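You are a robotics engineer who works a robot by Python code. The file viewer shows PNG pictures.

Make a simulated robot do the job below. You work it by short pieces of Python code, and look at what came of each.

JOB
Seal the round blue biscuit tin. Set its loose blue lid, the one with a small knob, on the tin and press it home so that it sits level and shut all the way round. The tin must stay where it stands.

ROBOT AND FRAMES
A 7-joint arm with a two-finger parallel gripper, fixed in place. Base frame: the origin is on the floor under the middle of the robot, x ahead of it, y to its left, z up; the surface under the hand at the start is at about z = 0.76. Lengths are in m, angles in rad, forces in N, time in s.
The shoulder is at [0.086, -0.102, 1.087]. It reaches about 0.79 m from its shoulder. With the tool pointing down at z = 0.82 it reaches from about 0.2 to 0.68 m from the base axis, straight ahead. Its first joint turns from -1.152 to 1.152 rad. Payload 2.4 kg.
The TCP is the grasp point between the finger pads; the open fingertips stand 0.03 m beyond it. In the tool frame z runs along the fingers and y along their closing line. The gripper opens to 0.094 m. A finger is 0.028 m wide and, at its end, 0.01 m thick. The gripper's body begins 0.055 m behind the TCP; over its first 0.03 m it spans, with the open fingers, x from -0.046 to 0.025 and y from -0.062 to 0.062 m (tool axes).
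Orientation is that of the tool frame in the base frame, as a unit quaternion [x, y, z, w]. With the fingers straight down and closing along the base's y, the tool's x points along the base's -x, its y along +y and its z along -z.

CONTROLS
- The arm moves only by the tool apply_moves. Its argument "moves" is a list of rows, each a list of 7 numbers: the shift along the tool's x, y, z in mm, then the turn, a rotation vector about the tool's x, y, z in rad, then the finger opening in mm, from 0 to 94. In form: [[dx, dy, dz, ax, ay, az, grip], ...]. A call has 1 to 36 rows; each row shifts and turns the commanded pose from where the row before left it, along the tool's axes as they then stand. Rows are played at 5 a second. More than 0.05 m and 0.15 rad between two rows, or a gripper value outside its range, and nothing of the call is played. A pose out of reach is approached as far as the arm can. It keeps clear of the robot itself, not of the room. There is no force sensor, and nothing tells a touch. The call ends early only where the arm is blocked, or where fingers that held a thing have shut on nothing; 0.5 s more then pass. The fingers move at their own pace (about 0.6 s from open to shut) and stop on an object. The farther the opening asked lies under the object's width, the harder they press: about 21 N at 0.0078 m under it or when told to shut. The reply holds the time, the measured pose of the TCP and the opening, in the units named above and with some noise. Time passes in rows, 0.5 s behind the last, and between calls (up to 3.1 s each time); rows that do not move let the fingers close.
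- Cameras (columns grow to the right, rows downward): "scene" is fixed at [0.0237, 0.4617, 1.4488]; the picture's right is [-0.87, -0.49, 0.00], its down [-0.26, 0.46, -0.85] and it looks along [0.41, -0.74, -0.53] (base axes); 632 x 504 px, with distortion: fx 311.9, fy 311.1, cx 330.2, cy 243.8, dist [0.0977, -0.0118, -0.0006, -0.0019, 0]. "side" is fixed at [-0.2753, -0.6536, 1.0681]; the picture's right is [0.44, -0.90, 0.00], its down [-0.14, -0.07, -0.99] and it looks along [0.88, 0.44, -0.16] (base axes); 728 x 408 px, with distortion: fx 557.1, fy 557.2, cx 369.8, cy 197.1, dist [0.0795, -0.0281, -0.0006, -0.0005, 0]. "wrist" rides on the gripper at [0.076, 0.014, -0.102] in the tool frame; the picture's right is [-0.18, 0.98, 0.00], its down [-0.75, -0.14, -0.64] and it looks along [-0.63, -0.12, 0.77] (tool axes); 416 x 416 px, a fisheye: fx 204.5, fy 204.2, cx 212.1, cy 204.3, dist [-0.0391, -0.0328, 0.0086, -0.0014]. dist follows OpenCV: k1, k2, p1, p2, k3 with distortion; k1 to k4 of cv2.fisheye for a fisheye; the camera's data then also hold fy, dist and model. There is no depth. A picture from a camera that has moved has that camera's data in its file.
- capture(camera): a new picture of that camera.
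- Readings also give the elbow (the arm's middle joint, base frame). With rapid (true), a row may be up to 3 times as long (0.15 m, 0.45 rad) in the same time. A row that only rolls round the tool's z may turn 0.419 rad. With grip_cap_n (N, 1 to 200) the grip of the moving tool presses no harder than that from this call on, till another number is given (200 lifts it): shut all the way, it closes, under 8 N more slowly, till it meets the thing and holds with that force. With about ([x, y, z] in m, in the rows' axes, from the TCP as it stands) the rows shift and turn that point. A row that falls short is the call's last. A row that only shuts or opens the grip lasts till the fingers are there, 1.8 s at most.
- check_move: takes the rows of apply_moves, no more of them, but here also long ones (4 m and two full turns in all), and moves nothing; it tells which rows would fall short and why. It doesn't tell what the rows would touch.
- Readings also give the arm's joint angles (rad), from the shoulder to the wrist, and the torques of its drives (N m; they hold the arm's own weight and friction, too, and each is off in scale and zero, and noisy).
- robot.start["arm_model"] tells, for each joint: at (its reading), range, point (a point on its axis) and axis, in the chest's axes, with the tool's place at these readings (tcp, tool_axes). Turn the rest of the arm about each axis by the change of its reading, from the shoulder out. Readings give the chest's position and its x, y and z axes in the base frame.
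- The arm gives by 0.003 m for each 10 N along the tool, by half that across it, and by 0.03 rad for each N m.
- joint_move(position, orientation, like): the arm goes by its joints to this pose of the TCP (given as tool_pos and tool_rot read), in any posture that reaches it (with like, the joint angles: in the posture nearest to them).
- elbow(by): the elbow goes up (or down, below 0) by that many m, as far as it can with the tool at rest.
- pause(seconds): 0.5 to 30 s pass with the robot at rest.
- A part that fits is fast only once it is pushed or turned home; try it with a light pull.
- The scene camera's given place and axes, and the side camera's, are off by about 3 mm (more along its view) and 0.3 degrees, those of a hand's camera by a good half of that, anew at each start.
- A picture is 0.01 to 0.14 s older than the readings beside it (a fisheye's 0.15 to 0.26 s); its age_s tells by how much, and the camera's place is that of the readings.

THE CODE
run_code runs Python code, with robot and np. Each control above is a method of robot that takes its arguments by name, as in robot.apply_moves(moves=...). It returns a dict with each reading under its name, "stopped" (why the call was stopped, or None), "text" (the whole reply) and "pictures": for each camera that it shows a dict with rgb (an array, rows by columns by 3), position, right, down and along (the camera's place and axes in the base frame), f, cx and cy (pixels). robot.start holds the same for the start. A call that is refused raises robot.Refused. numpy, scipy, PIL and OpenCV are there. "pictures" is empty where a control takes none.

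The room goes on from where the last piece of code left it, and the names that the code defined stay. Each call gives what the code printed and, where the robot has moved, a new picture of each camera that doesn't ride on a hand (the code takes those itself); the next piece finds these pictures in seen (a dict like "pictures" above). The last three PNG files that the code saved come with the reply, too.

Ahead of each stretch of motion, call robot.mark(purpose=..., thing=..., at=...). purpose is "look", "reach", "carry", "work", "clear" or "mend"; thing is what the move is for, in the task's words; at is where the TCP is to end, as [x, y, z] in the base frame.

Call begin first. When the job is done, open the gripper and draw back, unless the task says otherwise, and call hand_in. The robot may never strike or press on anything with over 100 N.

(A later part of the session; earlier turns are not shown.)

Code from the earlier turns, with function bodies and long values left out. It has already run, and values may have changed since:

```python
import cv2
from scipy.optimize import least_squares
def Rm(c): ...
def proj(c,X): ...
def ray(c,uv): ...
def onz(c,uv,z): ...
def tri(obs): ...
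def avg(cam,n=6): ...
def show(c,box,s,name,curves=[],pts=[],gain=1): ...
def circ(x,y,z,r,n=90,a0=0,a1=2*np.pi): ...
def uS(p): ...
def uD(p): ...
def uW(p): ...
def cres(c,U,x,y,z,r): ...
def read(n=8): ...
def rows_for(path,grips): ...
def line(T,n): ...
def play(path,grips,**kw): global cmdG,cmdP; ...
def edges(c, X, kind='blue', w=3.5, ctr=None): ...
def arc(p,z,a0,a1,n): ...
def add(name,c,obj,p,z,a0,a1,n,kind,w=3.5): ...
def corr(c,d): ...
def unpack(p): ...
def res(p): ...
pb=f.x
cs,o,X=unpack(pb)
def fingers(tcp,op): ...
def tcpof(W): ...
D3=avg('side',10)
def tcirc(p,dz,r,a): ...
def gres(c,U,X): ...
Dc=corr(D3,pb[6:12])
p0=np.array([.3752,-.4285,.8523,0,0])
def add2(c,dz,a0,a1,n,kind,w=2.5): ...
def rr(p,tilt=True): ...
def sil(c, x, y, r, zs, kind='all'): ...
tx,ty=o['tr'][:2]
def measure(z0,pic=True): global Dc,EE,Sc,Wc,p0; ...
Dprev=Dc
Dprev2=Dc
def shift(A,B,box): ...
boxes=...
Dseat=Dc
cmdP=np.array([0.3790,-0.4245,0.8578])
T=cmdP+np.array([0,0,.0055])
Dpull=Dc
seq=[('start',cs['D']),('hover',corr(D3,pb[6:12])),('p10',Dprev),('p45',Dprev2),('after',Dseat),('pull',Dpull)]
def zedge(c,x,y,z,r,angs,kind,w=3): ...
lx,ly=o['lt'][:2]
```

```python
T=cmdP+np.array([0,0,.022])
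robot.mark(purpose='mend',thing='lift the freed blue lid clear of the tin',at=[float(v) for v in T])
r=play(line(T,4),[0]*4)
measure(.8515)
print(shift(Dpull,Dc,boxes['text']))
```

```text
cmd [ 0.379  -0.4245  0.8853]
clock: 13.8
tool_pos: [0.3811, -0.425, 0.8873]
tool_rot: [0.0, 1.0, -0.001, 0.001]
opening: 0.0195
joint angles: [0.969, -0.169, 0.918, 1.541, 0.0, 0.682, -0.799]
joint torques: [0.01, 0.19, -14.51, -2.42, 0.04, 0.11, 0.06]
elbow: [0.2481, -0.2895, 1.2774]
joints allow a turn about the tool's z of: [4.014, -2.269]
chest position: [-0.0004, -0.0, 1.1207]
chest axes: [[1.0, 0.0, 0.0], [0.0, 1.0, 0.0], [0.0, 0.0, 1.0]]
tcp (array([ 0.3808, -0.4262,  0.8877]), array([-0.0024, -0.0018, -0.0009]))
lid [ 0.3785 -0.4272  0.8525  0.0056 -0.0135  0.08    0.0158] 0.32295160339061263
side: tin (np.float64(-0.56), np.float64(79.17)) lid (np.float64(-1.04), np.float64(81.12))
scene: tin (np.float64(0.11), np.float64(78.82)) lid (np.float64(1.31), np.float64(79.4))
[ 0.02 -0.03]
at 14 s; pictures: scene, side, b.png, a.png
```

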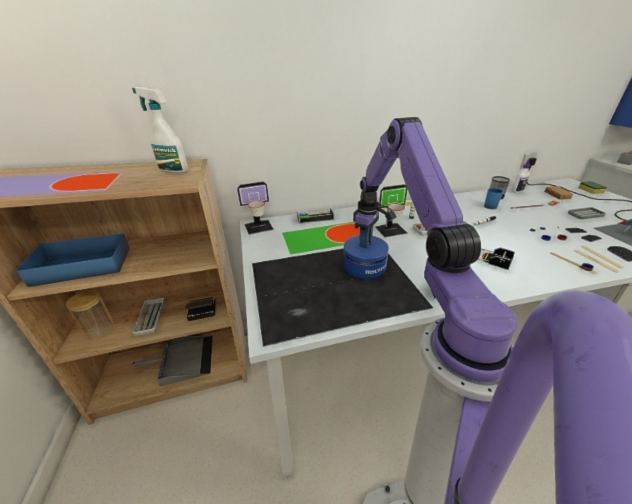

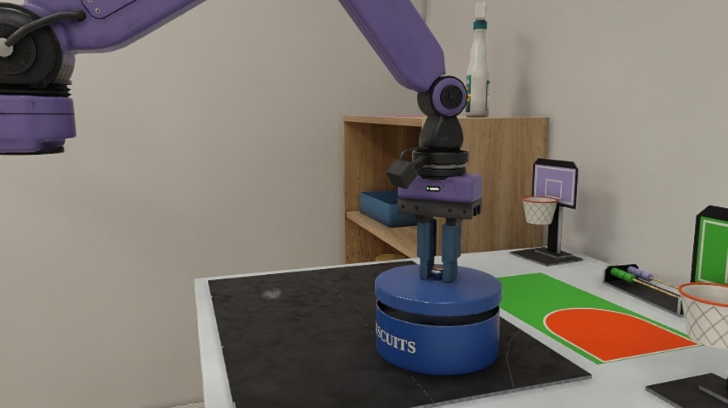

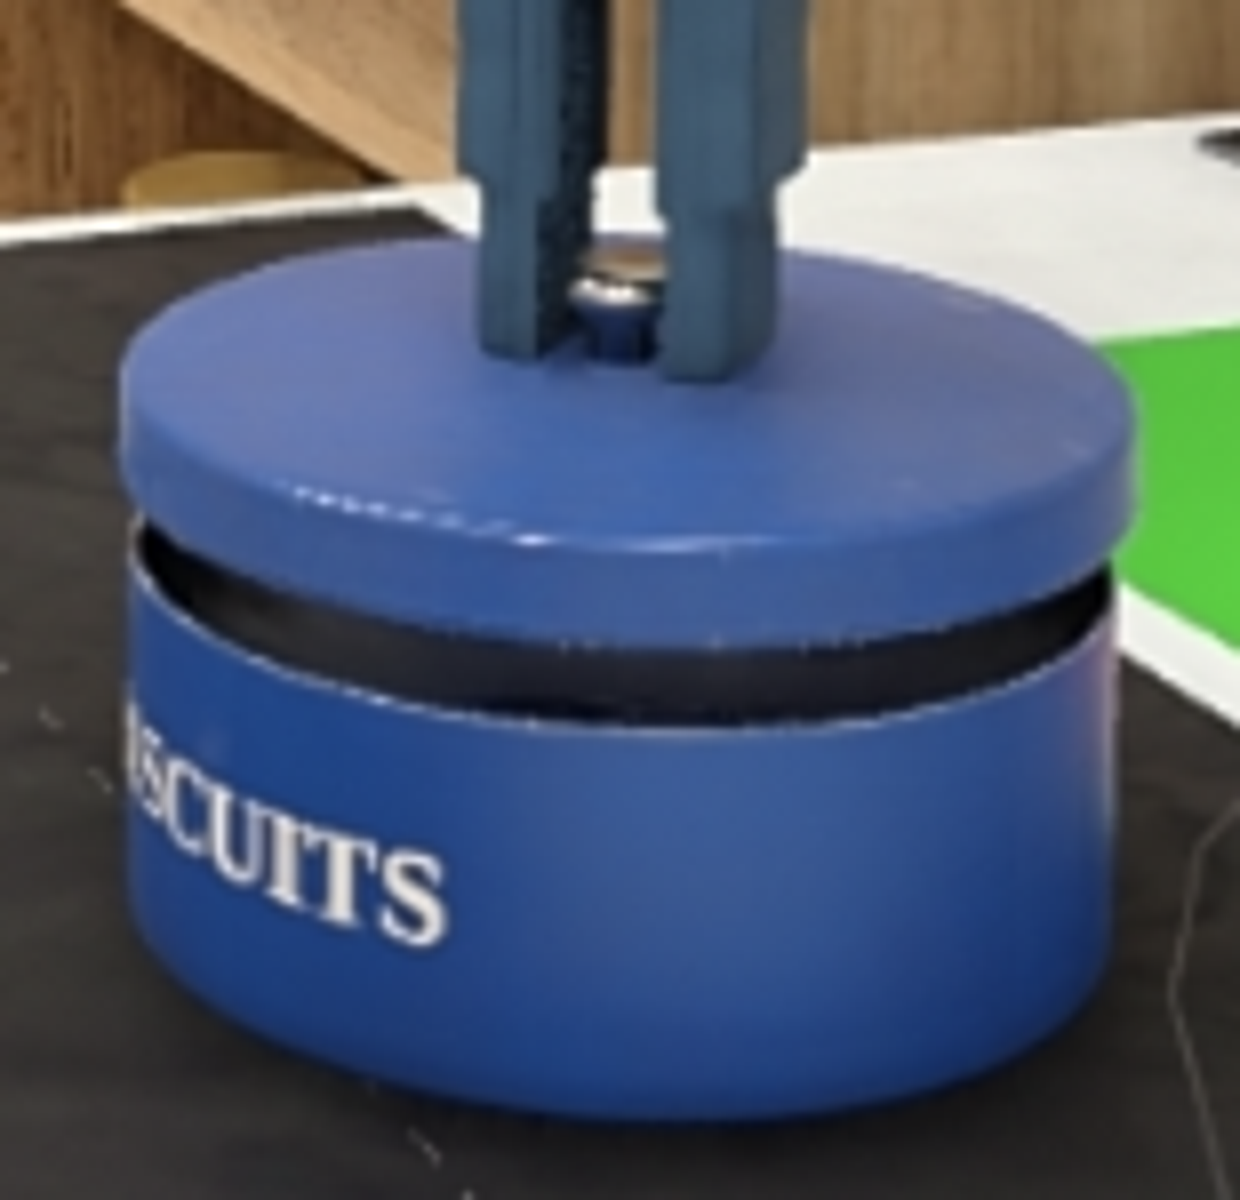

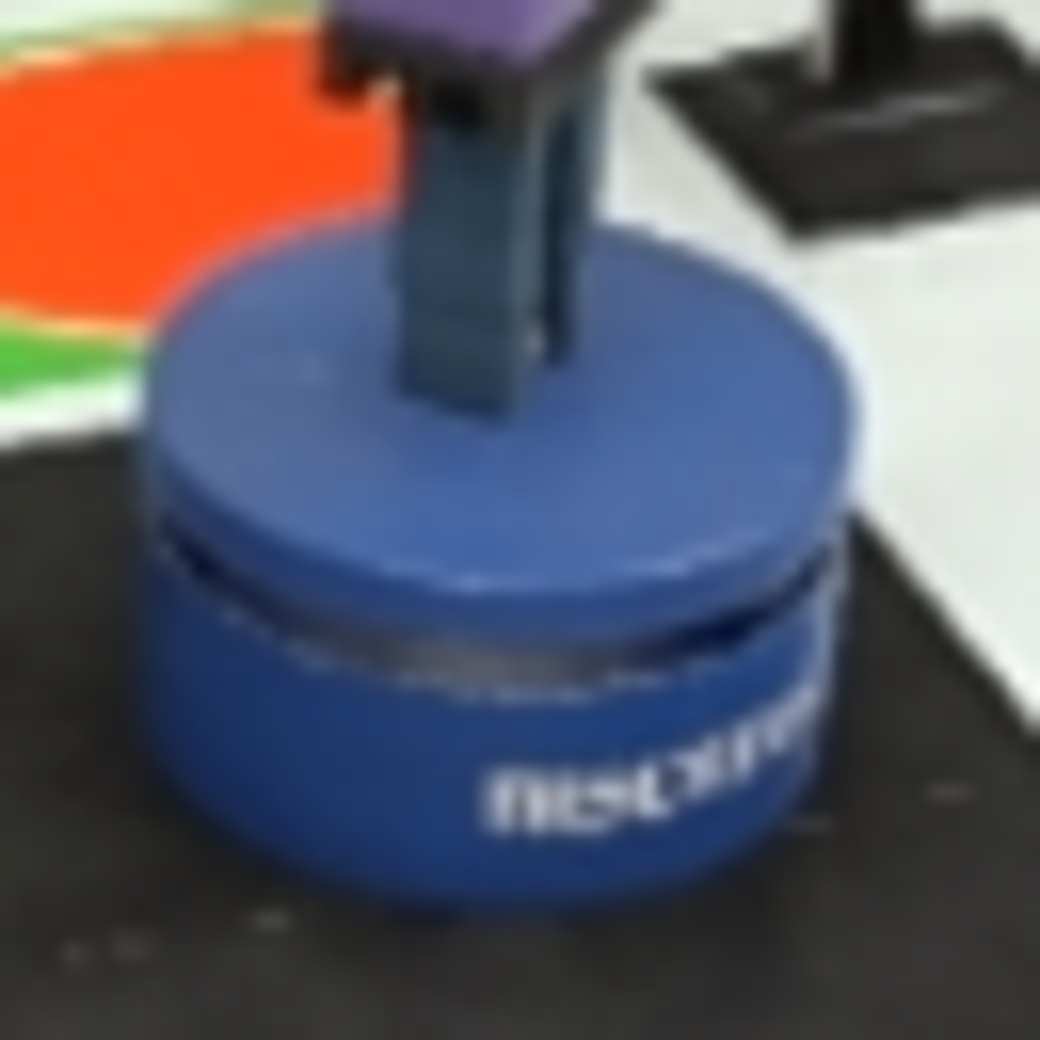

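```python
def heights(c,z):
    print('   top far',zedge(c,tx+.0003,ty-.0004,z,.0801,[(-45,-25),(-25,-5),(45,65),(65,85)],'all'),'skirt near',zedge(c,tx+.0003,ty-.0004,z-.0143,.0812,[(140,170),(170,200),(200,230),(230,260)],'all',2.5))
robot.mark(purpose='work',thing='press the blue lid home on the tin',at=[0.3785,-0.4244,0.859])
snaps=[]
for d,n in [([-.0005,.0001,-.020],5),([0,0,-.0045],2)]:
    T=cmdP+np.array(d); r=play(line(T,n),[0]*n); measure(r['tool_pos'][2]-.034,False); heights(Dc,p0[2]+.0006); snaps.append(Dc)
```

```text
cmd [ 0.3785 -0.4244  0.8653]
clock: 15.2
tool_pos: [0.3795, -0.4249, 0.8659]
tool_rot: [0.0, 1.0, 0.0, 0.0]
opening: 0.0195
joint angles: [0.967, -0.164, 0.97, 1.527, 0.0, 0.642, -0.803]
joint torques: [0.3, 0.11, -15.2, -2.23, 0.01, -0.01, 0.11]
elbow: [0.2543, -0.2907, 1.2637]
joints allow a turn about the tool's z of: [4.014, -2.269]
chest position: [-0.0004, -0.0, 1.1207]
chest axes: [[1.0, 0.0, 0.0], [0.0, 1.0, 0.0], [0.0, 0.0, 1.0]]
tcp (array([ 0.3794, -0.4254,  0.8654]), array([-0.0015, -0.001 , -0.0007]))
lid [ 0.3778 -0.4274  0.8315  0.0059 -0.0129  0.0801  0.0158] 0.5030217825718603
side: tin (np.float64(-0.62), np.float64(79.23)) lid (np.float64(-0.89), np.float64(80.97))
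scene: tin (np.float64(0.21), np.float64(79.28)) lid (np.float64(-2.99), np.float64(83.13))
   top far [831.96 832.45 832.44 832.1 ] skirt near [817.74 817.31 815.72 815.52]
cmd [ 0.3785 -0.4244  0.8608]
clock: 16.1
tool_pos: [0.3813, -0.4243, 0.8611]
tool_rot: [0.0, 1.0, 0.0, 0.001]
opening: 0.0195
joint angles: [0.967, -0.164, 0.981, 1.525, 0.0, 0.634, -0.803]
joint torques: [0.3, 0.29, -15.09, -2.48, -0.01, 0.04, 0.12]
elbow: [0.2541, -0.2943, 1.2575]
joints allow a turn about the tool's z of: [4.014, -2.269]
chest position: [-0.0004, -0.0, 1.1207]
chest axes: [[1.0, 0.0, 0.0], [0.0, 1.0, 0.0], [0.0, 0.0, 1.0]]
tcp (array([ 0.3795, -0.4253,  0.8621]), array([-0.0016, -0.0017, -0.0007]))
lid [ 0.3775 -0.4274  0.8271  0.0056 -0.0147  0.0801  0.0158] 0.5772529476784966
side: tin (np.float64(-0.62), np.float64(79.23)) lid (np.float64(-0.95), np.float64(81.03))
scene: tin (np.float64(0.3), np.float64(79.37)) lid (np.float64(-3.78), np.float64(83.74))
   top far [827.4  827.7  827.94 827.75] skirt near [813.31 812.96 812.58 811.18]
at 16 s; pictures: scene, side
```

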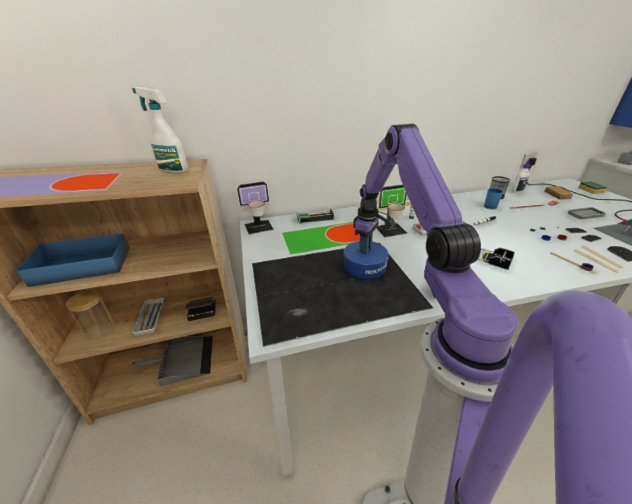

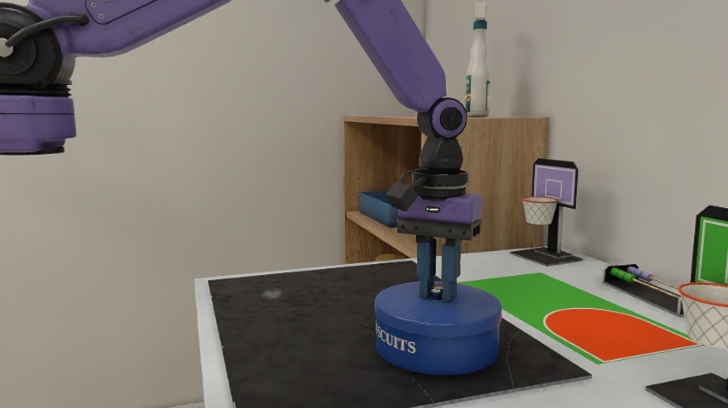

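```python
Pseat=cmdP.copy()
T=cmdP+np.array([-.0005,.0009,-.0115])
robot.mark(purpose='work',thing='press the blue lid home on the tin',at=[0.3785,-0.4244,0.859])
r=play([cmdP+(T-cmdP)*a for a in (.2,.4,.6,.8,1,1,1,1)],[0]*8)
measure(.8255,False); heights(Dc,p0[2]+.0006); snaps.append(Dc); print(shift(Dpull,Dc,boxes['text']))
```

```text
cmd [ 0.378  -0.4235  0.8493]
clock: 17.8
tool_pos: [0.3816, -0.4251, 0.8598]
tool_rot: [0.0, 1.0, -0.001, 0.0]
opening: 0.0195
joint angles: [0.965, -0.162, 0.988, 1.522, -0.002, 0.632, -0.801]
joint torques: [0.07, 0.12, -2.48, -0.23, 0.05, -0.76, 0.05]
elbow: [0.2568, -0.2953, 1.256]
joints allow a turn about the tool's z of: [4.014, -2.269]
chest position: [-0.0006, 0.0003, 1.1207]
chest axes: [[1.0, 0.0, 0.0002], [0.0, 1.0, -0.0003], [-0.0002, 0.0003, 1.0]]
tcp (array([ 0.3801, -0.4242,  0.8587]), array([-0.001 ,  0.    ,  0.0005]))
lid [ 0.3782 -0.4273  0.8251  0.0046 -0.0062  0.0801  0.0158] 0.48831777467829923
side: tin (np.float64(-0.75), np.float64(79.23)) lid (np.float64(-0.95), np.float64(81.03))
scene: tin (np.float64(0.01), np.float64(79.0)) lid (np.float64(-0.85), np.float64(83.45))
   top far [825.44 825.6  825.87 825.67] skirt near [811.45 811.25 811.31 809.54]
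[0.31 0.22]
at 18 s; pictures: scene, side
```

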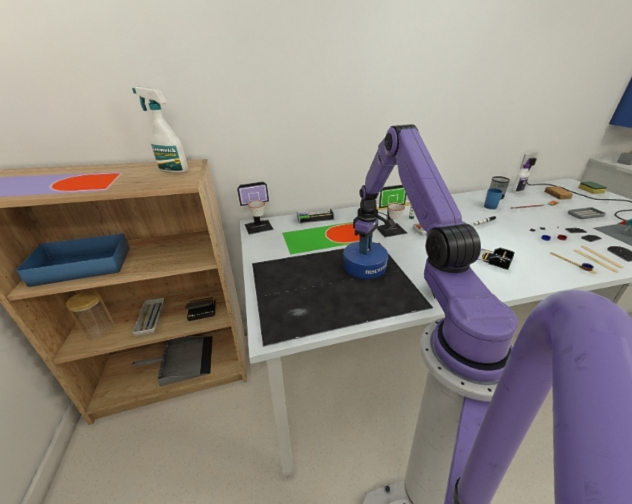

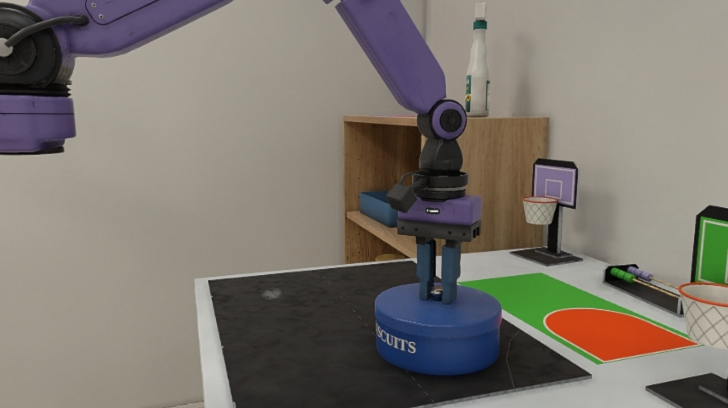

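```python
Dp33=Dc
T=Pseat+np.array([0.0002,-0.0001,.0017])
robot.mark(purpose='work',thing='light pull on the blue lid to check the fit',at=[float(v) for v in T])
r=play([cmdP+(T-cmdP)*a for a in (.25,.5,.7,.87,1)],[0]*5)
measure(.828,True); heights(Dc,p0[2]+.0006); snaps.append(Dc); print(shift(Dp33,Dc,boxes['text']),shift(Dp33,Dc,boxes['bottom']))
```

```text
cmd [ 0.3787 -0.4245  0.8625]
clock: 19.3
tool_pos: [0.381, -0.4242, 0.8622]
tool_rot: [0.0, 1.0, 0.0, 0.0]
opening: 0.0195
joint angles: [0.963, -0.161, 0.977, 1.525, 0.0, 0.637, -0.803]
joint torques: [0.16, 0.05, -15.34, -1.96, 0.0, 0.05, 0.08]
elbow: [0.2539, -0.2913, 1.2595]
joints allow a turn about the tool's z of: [4.014, -2.269]
chest position: [-0.0004, -0.0, 1.1207]
chest axes: [[1.0, 0.0, 0.0], [0.0, 1.0, 0.0], [0.0, 0.0, 1.0]]
tcp (array([ 0.3807, -0.4248,  0.8638]), array([ 0.    , -0.0014, -0.0004]))
lid [ 0.3776 -0.4274  0.8287  0.0078 -0.0149  0.0801  0.0158] 0.5098243632342019
side: tin (np.float64(-0.97), np.float64(79.19)) lid (np.float64(-0.98), np.float64(81.06))
scene: tin (np.float64(0.12), np.float64(79.18)) lid (np.float64(-3.25), np.float64(83.58))
   top far [829.12 829.53 829.83 829.45] skirt near [815.21 815.07 814.68 813.18]
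[ 0.07 -0.16] [ 0.13 -0.1 ]
at 19 s; pictures: scene, side, b.png, a.png
```

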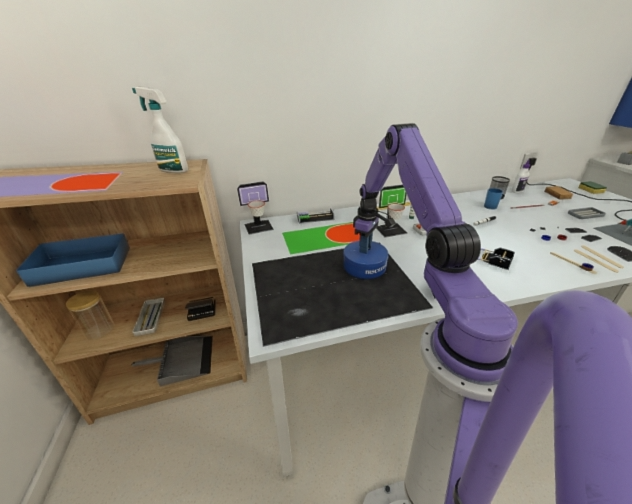

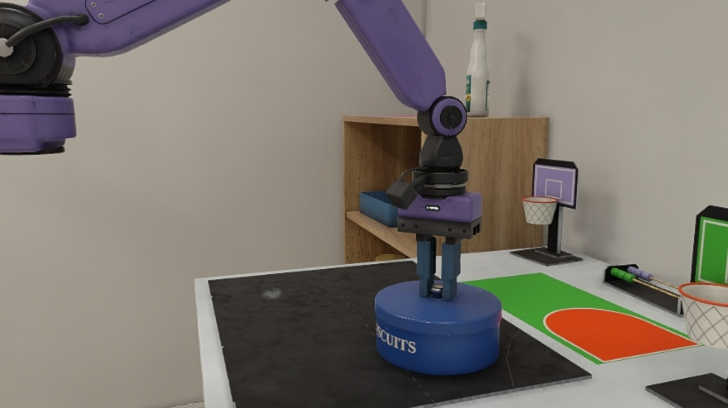

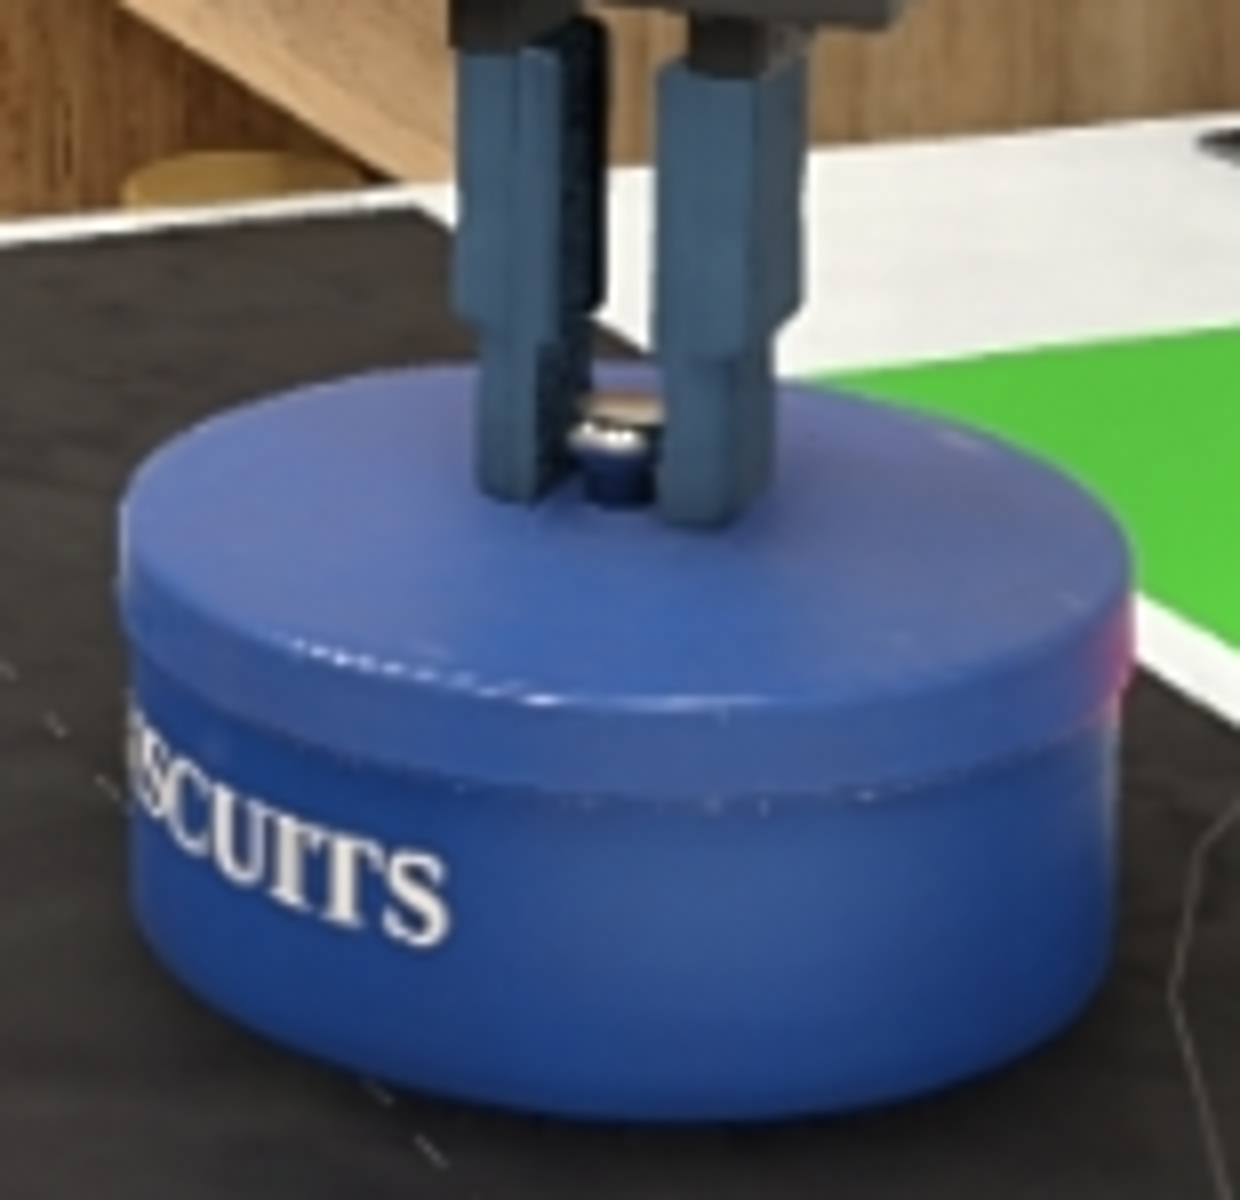

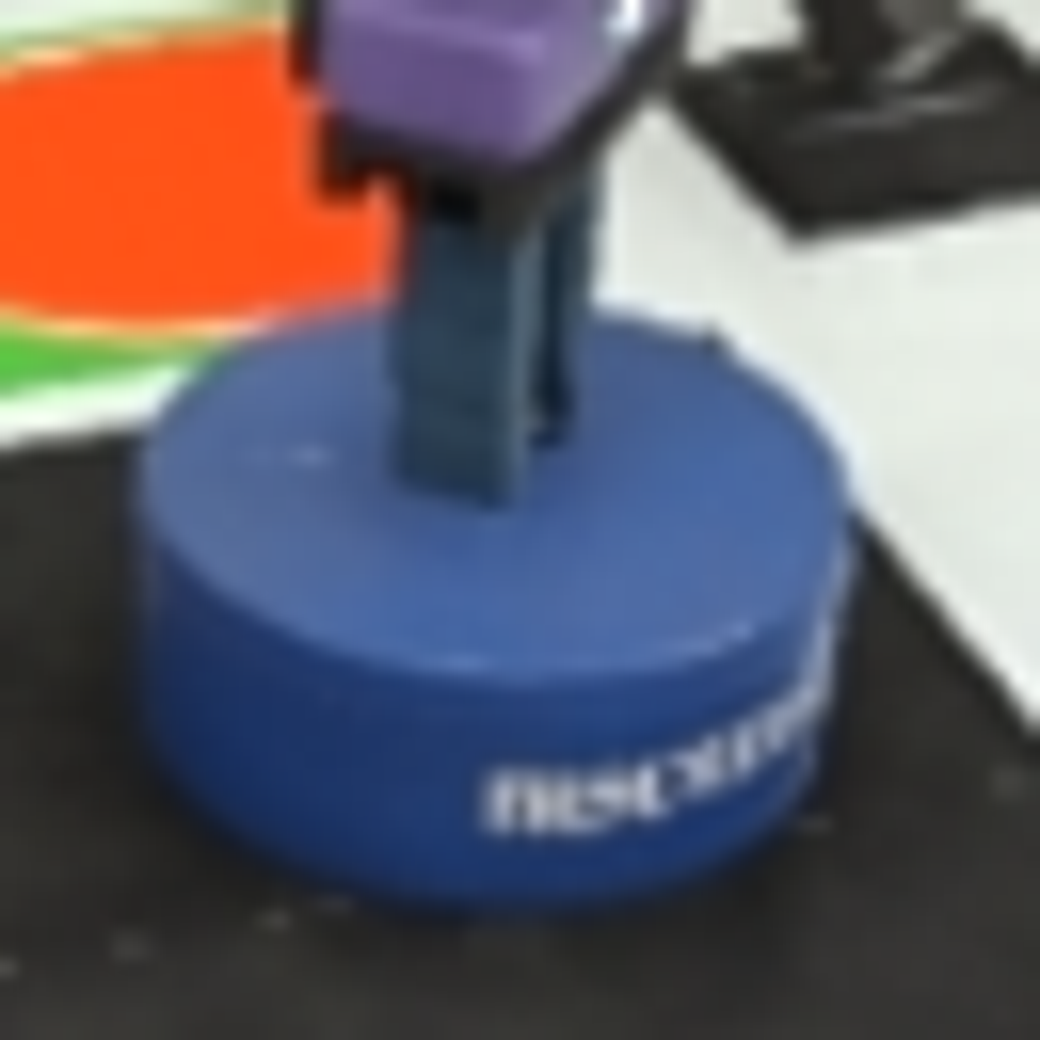

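```python
B=np.array([.3791,-.4246,0])
zs=[.868,.879,.888,.890,.885,.877,.870,.864,.859]
path=[B+[0,0,z] for z in zs]+[B+[-.0011*a,.0012*a,.859-.012*a] for a in (.3,.6,.85,1,1,1)]
robot.mark(purpose='mend',thing='lift the blue lid clear and press it home again',at=[0.379,-0.4246,0.859])
r=play(path,[0]*len(path))
measure(.8255,False); heights(Dc,p0[2]+.0006); snaps.append(Dc); print(shift(Dp33,Dc,boxes['text']))
if r['stopped'] is None:
    T=B+[0,0,.8583]
    robot.mark(purpose='work',thing='ease off the press on the blue lid',at=[float(v) for v in T])
    r=play(line(T,3),[0]*3)
    measure(.826,True); heights(Dc,p0[2]+.0006); snaps.append(Dc); print(shift(Dp33,Dc,boxes['text']))
```

```text
cmd [ 0.378  -0.4234  0.847 ]
clock: 22.3
tool_pos: [0.3805, -0.4249, 0.8587]
tool_rot: [0.0, 1.0, -0.001, 0.0]
opening: 0.0195
joint angles: [0.956, -0.152, 0.99, 1.518, -0.002, 0.632, -0.805]
joint torques: [-0.14, -0.04, -0.05, -0.1, 0.07, -1.09, 0.06]
elbow: [0.2577, -0.2937, 1.2586]
joints allow a turn about the tool's z of: [4.014, -2.269]
chest position: [-0.0007, 0.0003, 1.1207]
chest axes: [[1.0, 0.0, 0.0003], [0.0, 1.0, -0.0003], [-0.0003, 0.0003, 1.0]]
tcp (array([ 0.38  , -0.4252,  0.8593]), array([-0.001 , -0.0013,  0.0003]))
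lid [ 0.3783 -0.4277  0.825   0.0059 -0.0091  0.0801  0.0158] 0.5420998113646776
side: tin (np.float64(-1.19), np.float64(79.27)) lid (np.float64(-1.01), np.float64(81.09))
scene: tin (np.float64(0.18), np.float64(78.84)) lid (np.float64(-2.26), np.float64(84.86))
   top far [825.56 825.68 825.8  825.49] skirt near [811.68 811.32 811.22 809.32]
[ 0.36 -0.05]
cmd [ 0.3791 -0.4246  0.8583]
clock: 23.2
tool_pos: [0.3806, -0.425, 0.8589]
tool_rot: [0.0, 1.0, -0.001, 0.0]
opening: 0.0195
joint angles: [0.955, -0.15, 0.988, 1.522, 0.0, 0.632, -0.805]
joint torques: [0.17, 0.22, -15.43, -2.25, 0.04, -0.04, 0.0]
elbow: [0.2577, -0.2937, 1.2586]
joints allow a turn about the tool's z of: [4.014, -2.269]
chest position: [-0.0004, -0.0, 1.1207]
chest axes: [[1.0, 0.0, 0.0], [0.0, 1.0, 0.0], [0.0, 0.0, 1.0]]
tcp (array([ 0.3802, -0.4253,  0.8595]), array([-0.0011, -0.0015,  0.0004]))
lid [ 0.3781 -0.4279  0.8252  0.0058 -0.0117  0.0801  0.0158] 0.6403624506687136
side: tin (np.float64(-1.16), np.float64(79.31)) lid (np.float64(-1.08), np.float64(81.02))
scene: tin (np.float64(0.41), np.float64(79.0)) lid (np.float64(-2.31), np.float64(84.75))
   top far [825.9  825.97 825.99 825.64] skirt near [812.01 811.68 811.33 810.16]
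[ 0.46 -0.21]
at 23 s; pictures: scene, side, b.png, a.png
```

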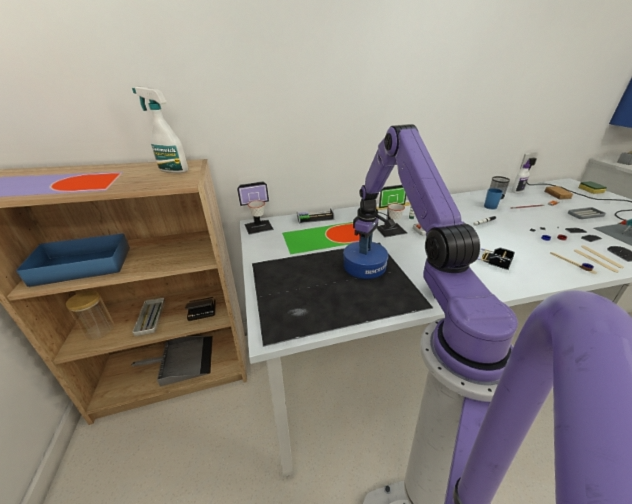

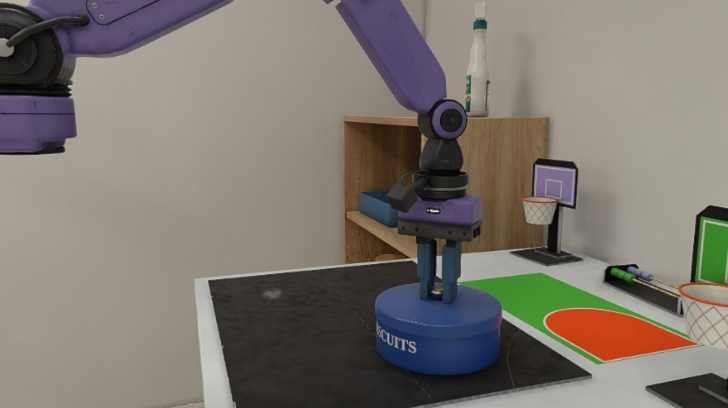

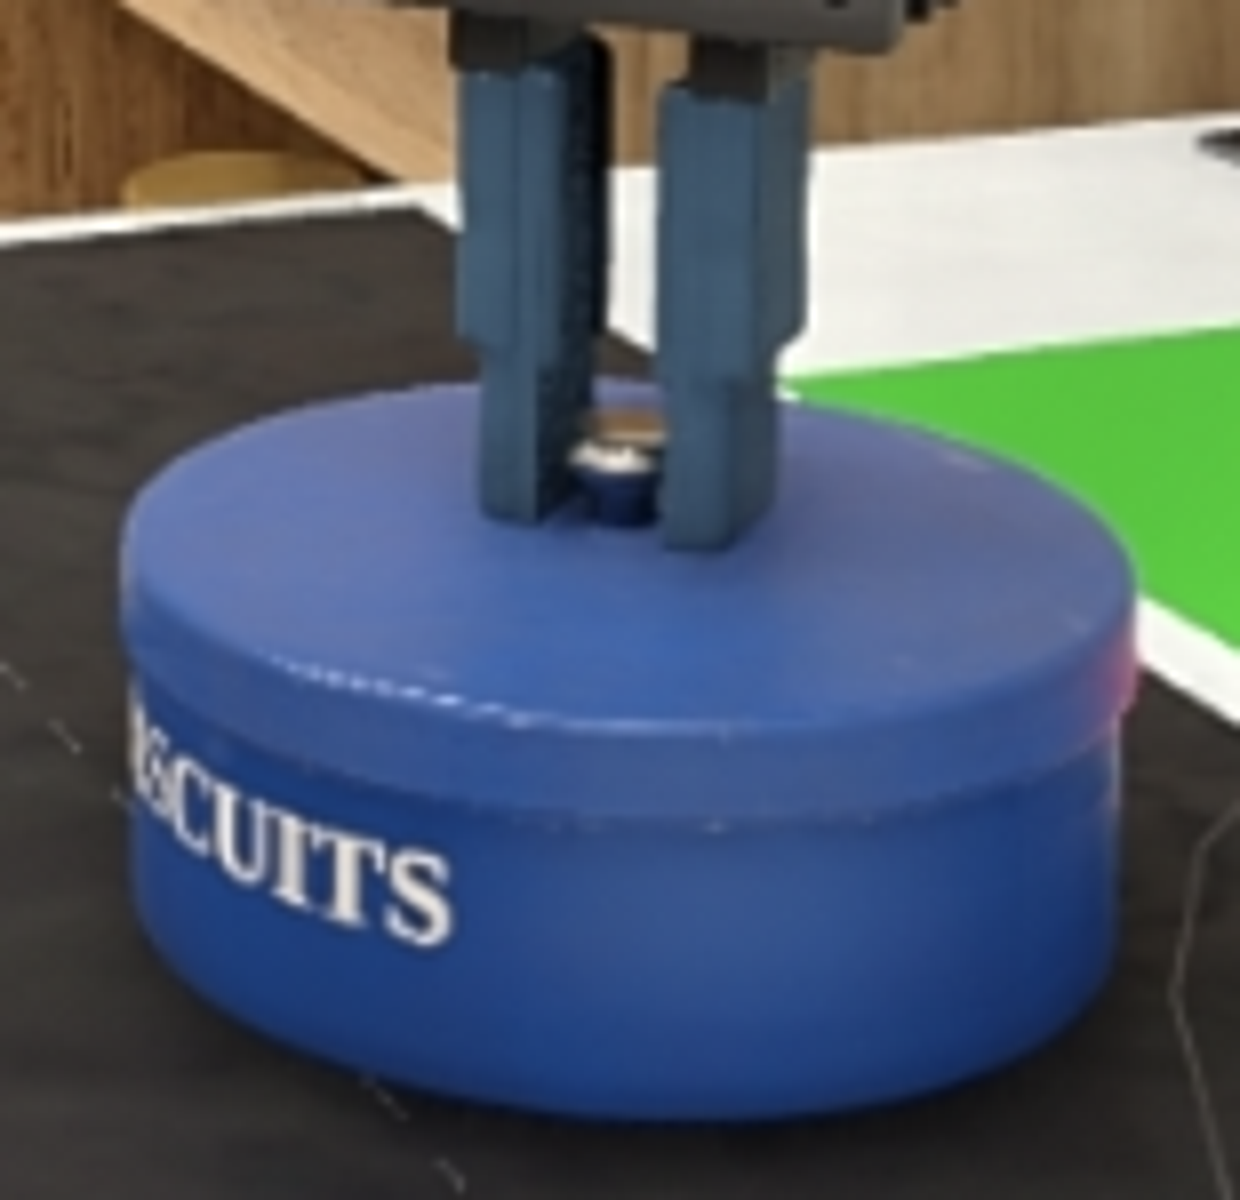

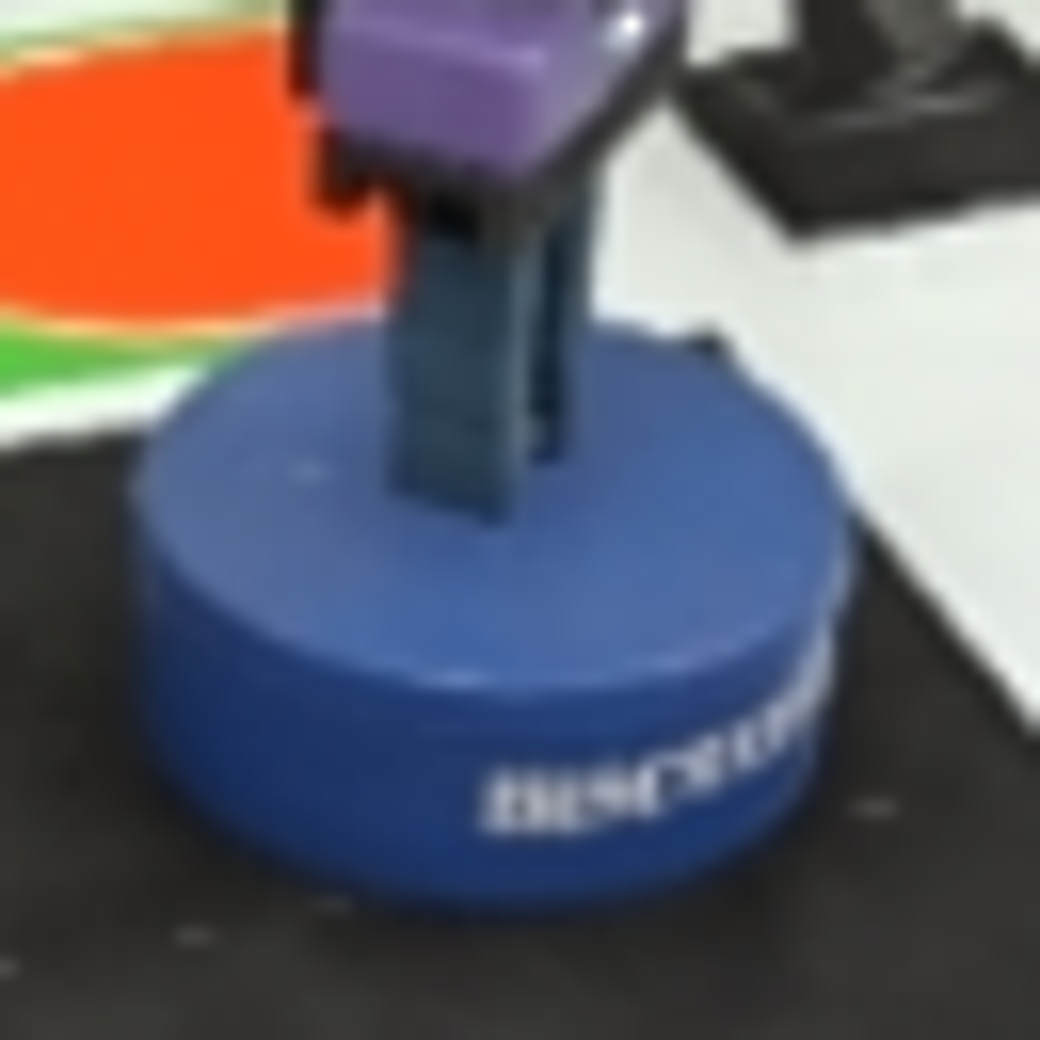

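```python
Dhome=Dc
for k,b in {'text':(380,336,420,358),'matcorner':(565,362,600,390),'matcornerL':(200,272,230,295),'spot':(255,283,290,305)}.items(): print(k,shift(cs['D'],Dc,b))
T=B+[0,0,.8597]
robot.mark(purpose='work',thing='light pull on the blue lid to check the fit',at=[float(v) for v in T])
r=play([(cmdP+T)/2,T],[0]*2)
measure(.826,False); heights(Dc,p0[2]+.0006); snaps.append(Dc); print(shift(Dhome,Dc,boxes['text']),shift(Dhome,Dc,boxes['bottom']))
```

```text
text [ 1.25 -0.16]
matcorner [ 0.27 -0.22]
matcornerL [ 0.38 -0.06]
spot [ 0.37 -0.04]
cmd [ 0.3791 -0.4246  0.8597]
clock: 23.8
tool_pos: [0.3806, -0.425, 0.859]
tool_rot: [0.0, 1.0, -0.001, 0.001]
opening: 0.0195
joint angles: [0.955, -0.15, 0.986, 1.522, 0.0, 0.632, -0.805]
joint torques: [0.3, 0.18, -15.66, -2.33, 0.05, 0.12, 0.01]
elbow: [0.2577, -0.2937, 1.2586]
joints allow a turn about the tool's z of: [4.014, -2.269]
chest position: [-0.0004, -0.0, 1.1207]
chest axes: [[1.0, 0.0, 0.0], [0.0, 1.0, 0.0], [0.0, 0.0, 1.0]]
tcp (array([ 0.3802, -0.4253,  0.8597]), array([-0.0014, -0.0018,  0.0004]))
lid [ 0.3782 -0.4278  0.8252  0.0058 -0.0118  0.0801  0.0158] 0.6396011493778928
side: tin (np.float64(-1.45), np.float64(79.14)) lid (np.float64(-1.08), np.float64(81.02))
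scene: tin (np.float64(0.3), np.float64(79.01)) lid (np.float64(-2.42), np.float64(84.75))
   top far [825.91 825.99 826.   825.65] skirt near [812.04 811.71 811.26 810.46]
[ 0.03 -0.02] [ 0.   -0.01]
at 24 s; pictures: scene, side
```

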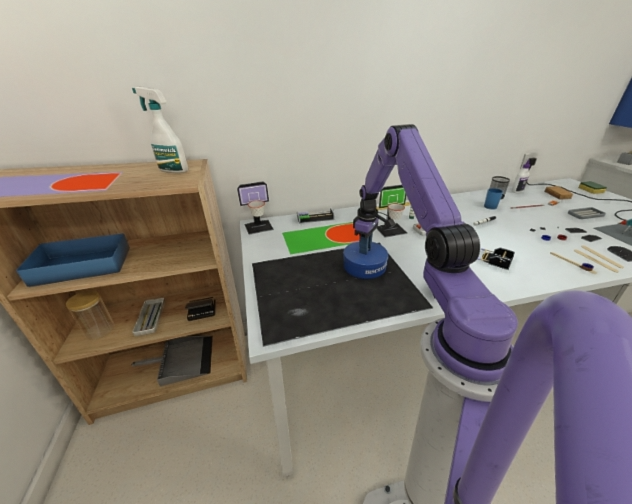

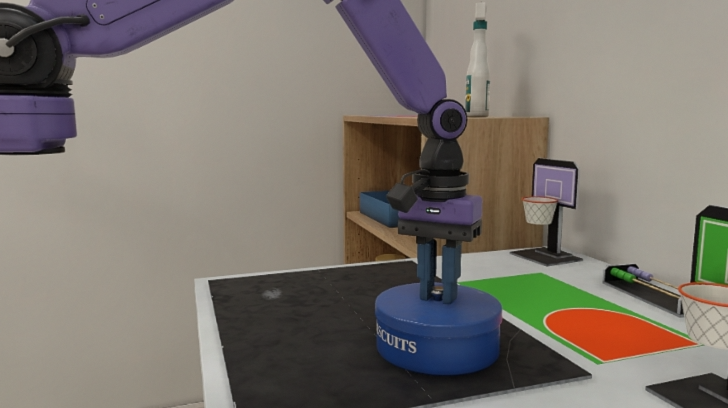

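```python
T=B+[0,0,.8608]
robot.mark(purpose='work',thing='light pull on the blue lid to check the fit',at=[float(v) for v in T])
r=play([T,T],[0]*2)
measure(.826,True); heights(Dc,p0[2]+.0006); snaps.append(Dc); print(shift(Dhome,Dc,boxes['text']),shift(Dhome,Dc,boxes['bottom']))
```

```text
cmd [ 0.3791 -0.4246  0.8608]
clock: 24.3
tool_pos: [0.3812, -0.4245, 0.8623]
tool_rot: [0.0, 1.0, -0.001, 0.0]
opening: 0.0195
joint angles: [0.955, -0.15, 0.983, 1.522, 0.0, 0.635, -0.805]
joint torques: [0.17, 0.27, -14.94, -2.28, 0.05, 0.12, 0.04]
elbow: [0.2568, -0.293, 1.2611]
joints allow a turn about the tool's z of: [4.014, -2.269]
chest position: [-0.0004, -0.0, 1.1207]
chest axes: [[1.0, 0.0, 0.0], [0.0, 1.0, 0.0], [0.0, 0.0, 1.0]]
tcp (array([ 0.3816, -0.4253,  0.861 ]), array([-0.0012, -0.001 , -0.0013]))
lid [ 0.3783 -0.4275  0.8271  0.0054 -0.0139  0.0801  0.0158] 0.5744824355337101
side: tin (np.float64(-1.41), np.float64(79.24)) lid (np.float64(-1.08), np.float64(81.02))
scene: tin (np.float64(0.3), np.float64(79.01)) lid (np.float64(-2.33), np.float64(84.85))
   top far [827.81 827.98 827.95 827.75] skirt near [813.88 813.51 812.94 811.67]
[ 0.03 -0.02] [ 0.02 -0.01]
at 24 s; pictures: scene, side, b.png, a.png
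```

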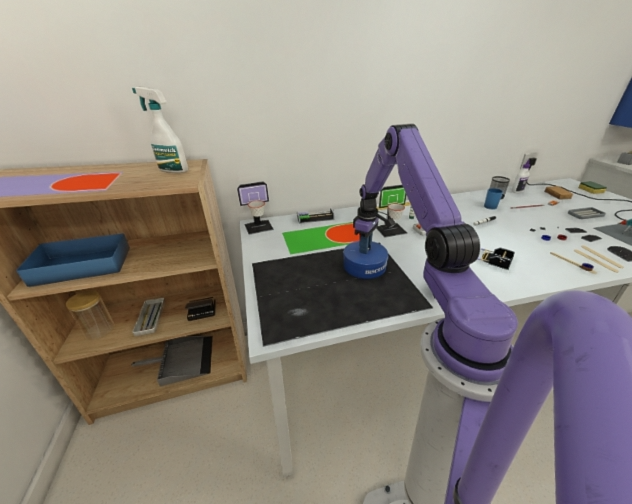

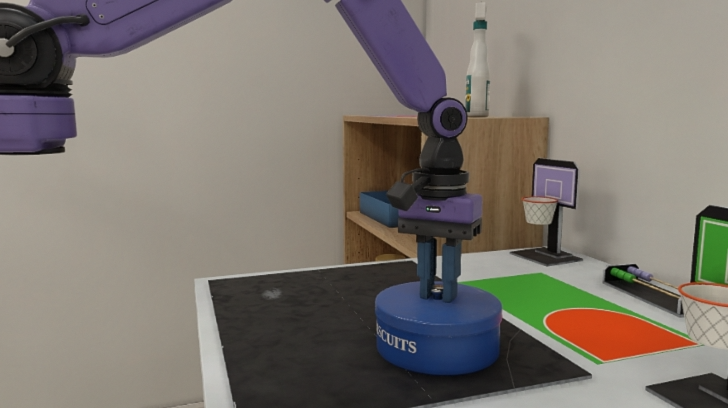

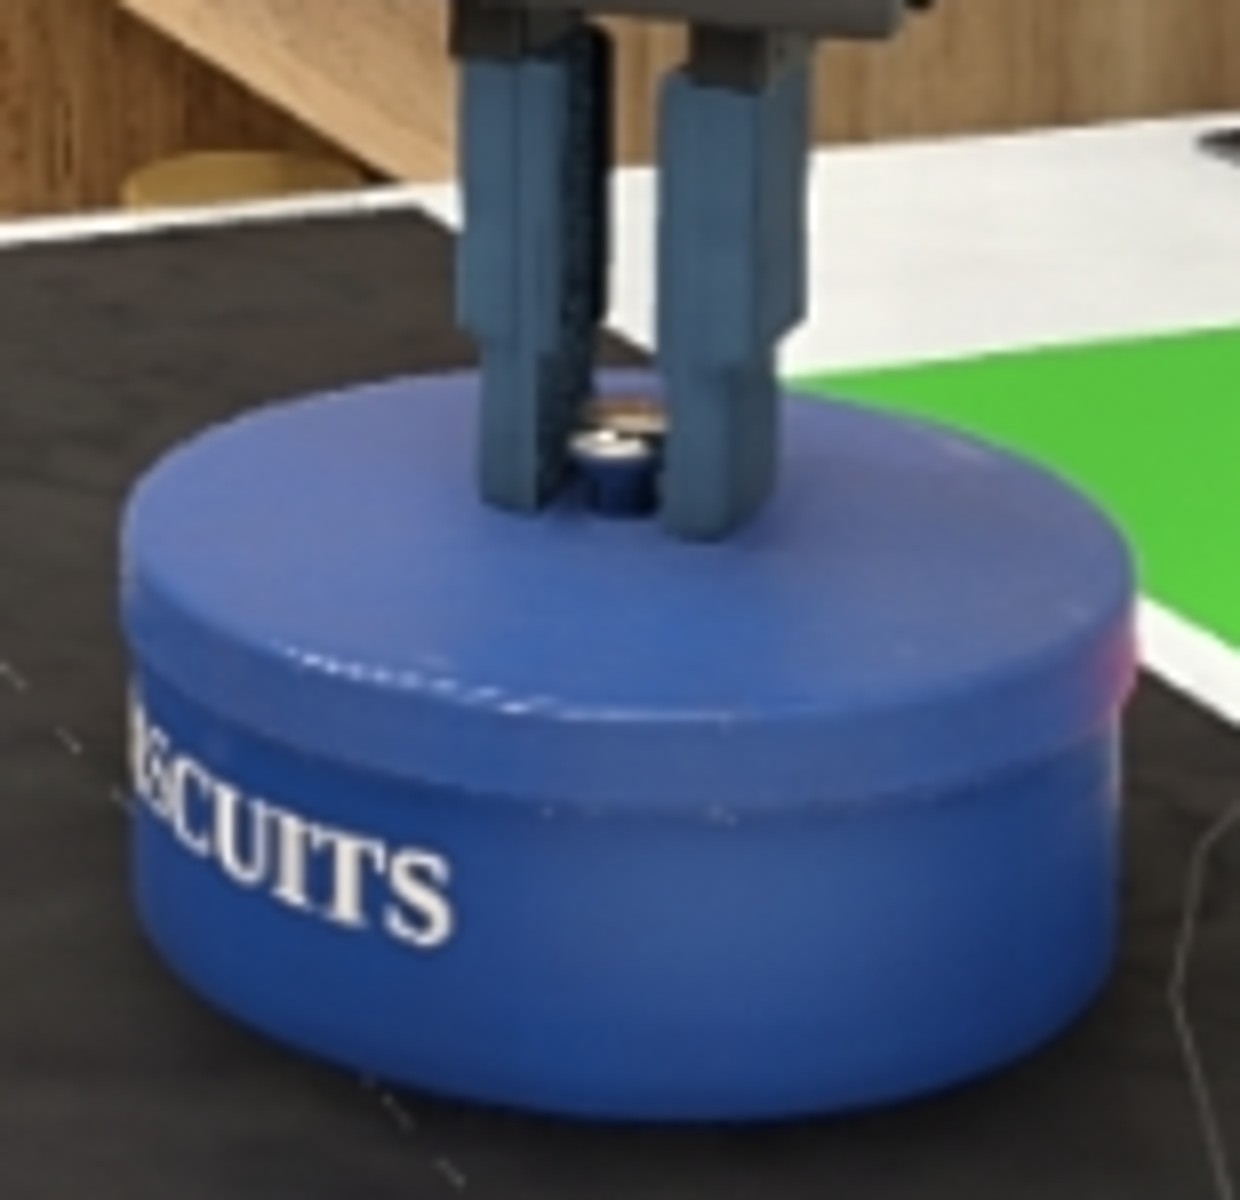

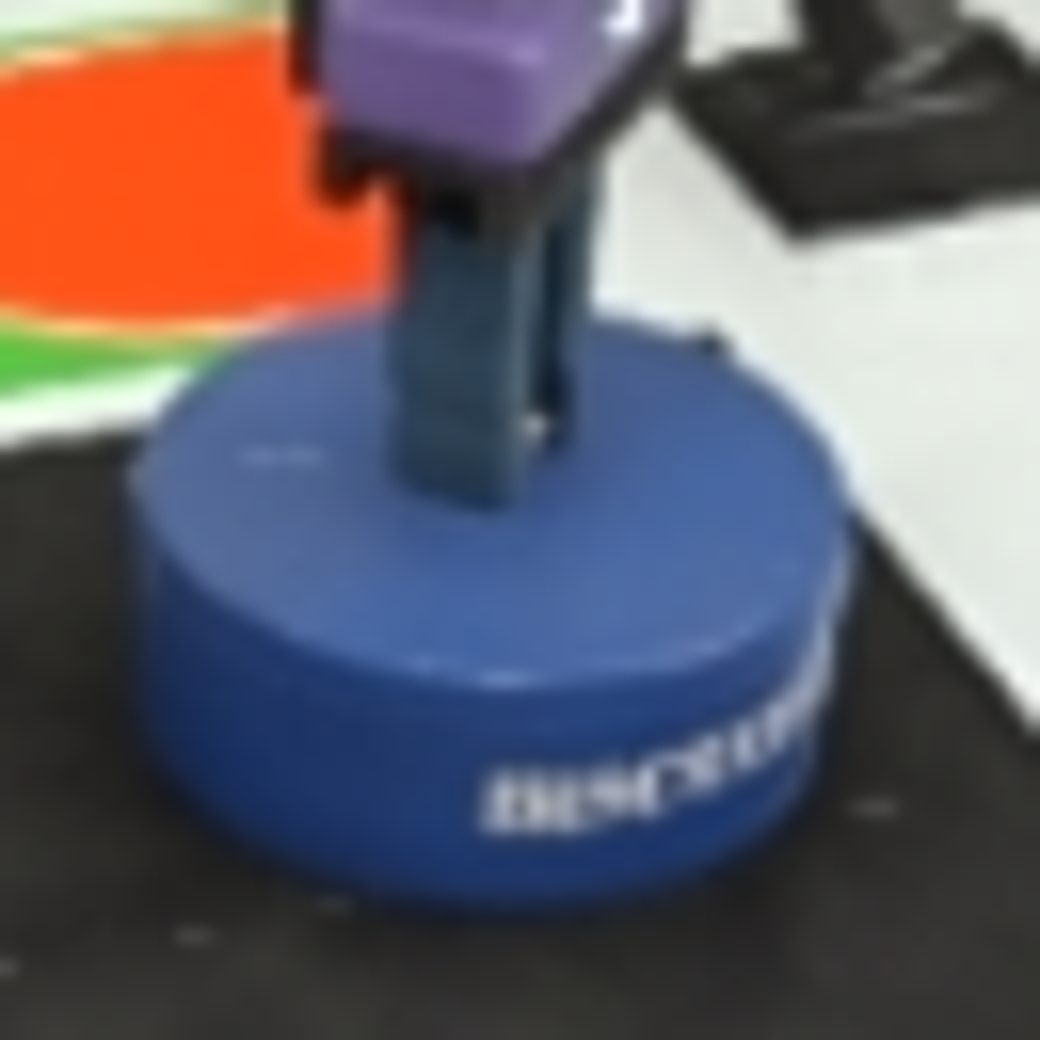

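```python
B=np.array([.3792,-.4248,0])
zs=[.867,.879,.888,.890,.885,.877,.870,.864,.8598]
path=[B+[0,0,z] for z in zs]
robot.mark(purpose='mend',thing='lift the blue lid clear and set it on the tin again',at=[0.3792,-0.4248,0.8598])
r=play(path+[path[-1]]*2,[0]*(len(path)+1)+[94])
measure(.826,True); heights(Dc,p0[2]+.0006); Drest=Dc; print(shift(Dhome,Dc,boxes['text']))
show(Wc,(60,20,360,280),4,'w.png')
```

```text
cmd [ 0.3792 -0.4248  0.8598]
clock: 27.6
tool_pos: [0.3797, -0.4249, 0.861]
tool_rot: [0.0, 1.0, -0.001, 0.001]
opening: 0.0937
joint angles: [0.949, -0.143, 0.981, 1.527, 0.0, 0.63, -0.806]
joint torques: [0.16, 0.12, -14.43, -2.28, 0.01, 0.07, 0.08]
elbow: [0.2551, -0.2946, 1.2611]
joints allow a turn about the tool's z of: [4.014, -2.269]
chest position: [-0.0004, -0.0, 1.1207]
chest axes: [[1.0, 0.0, 0.0], [0.0, 1.0, 0.0], [0.0, 0.0, 1.0]]
tcp (array([ 0.3803, -0.4245,  0.8613]), array([-0.0018, -0.0028,  0.0005]))
lid [ 0.3774 -0.427   0.8263 -0.0002 -0.0292  0.0801  0.0158] 0.8120472844725897
side: tin (np.float64(-1.25), np.float64(79.34)) lid (np.float64(-0.98), np.float64(81.06))
scene: tin (np.float64(0.3), np.float64(79.01)) lid (np.float64(-2.51), np.float64(84.66))
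   top far [826.91 827.04 827.32 826.96] skirt near [812.95 812.7  812.62 812.13]
[ 0.01 -0.01]
at 28 s; pictures: scene, side, b.png, a.png, w.png
```

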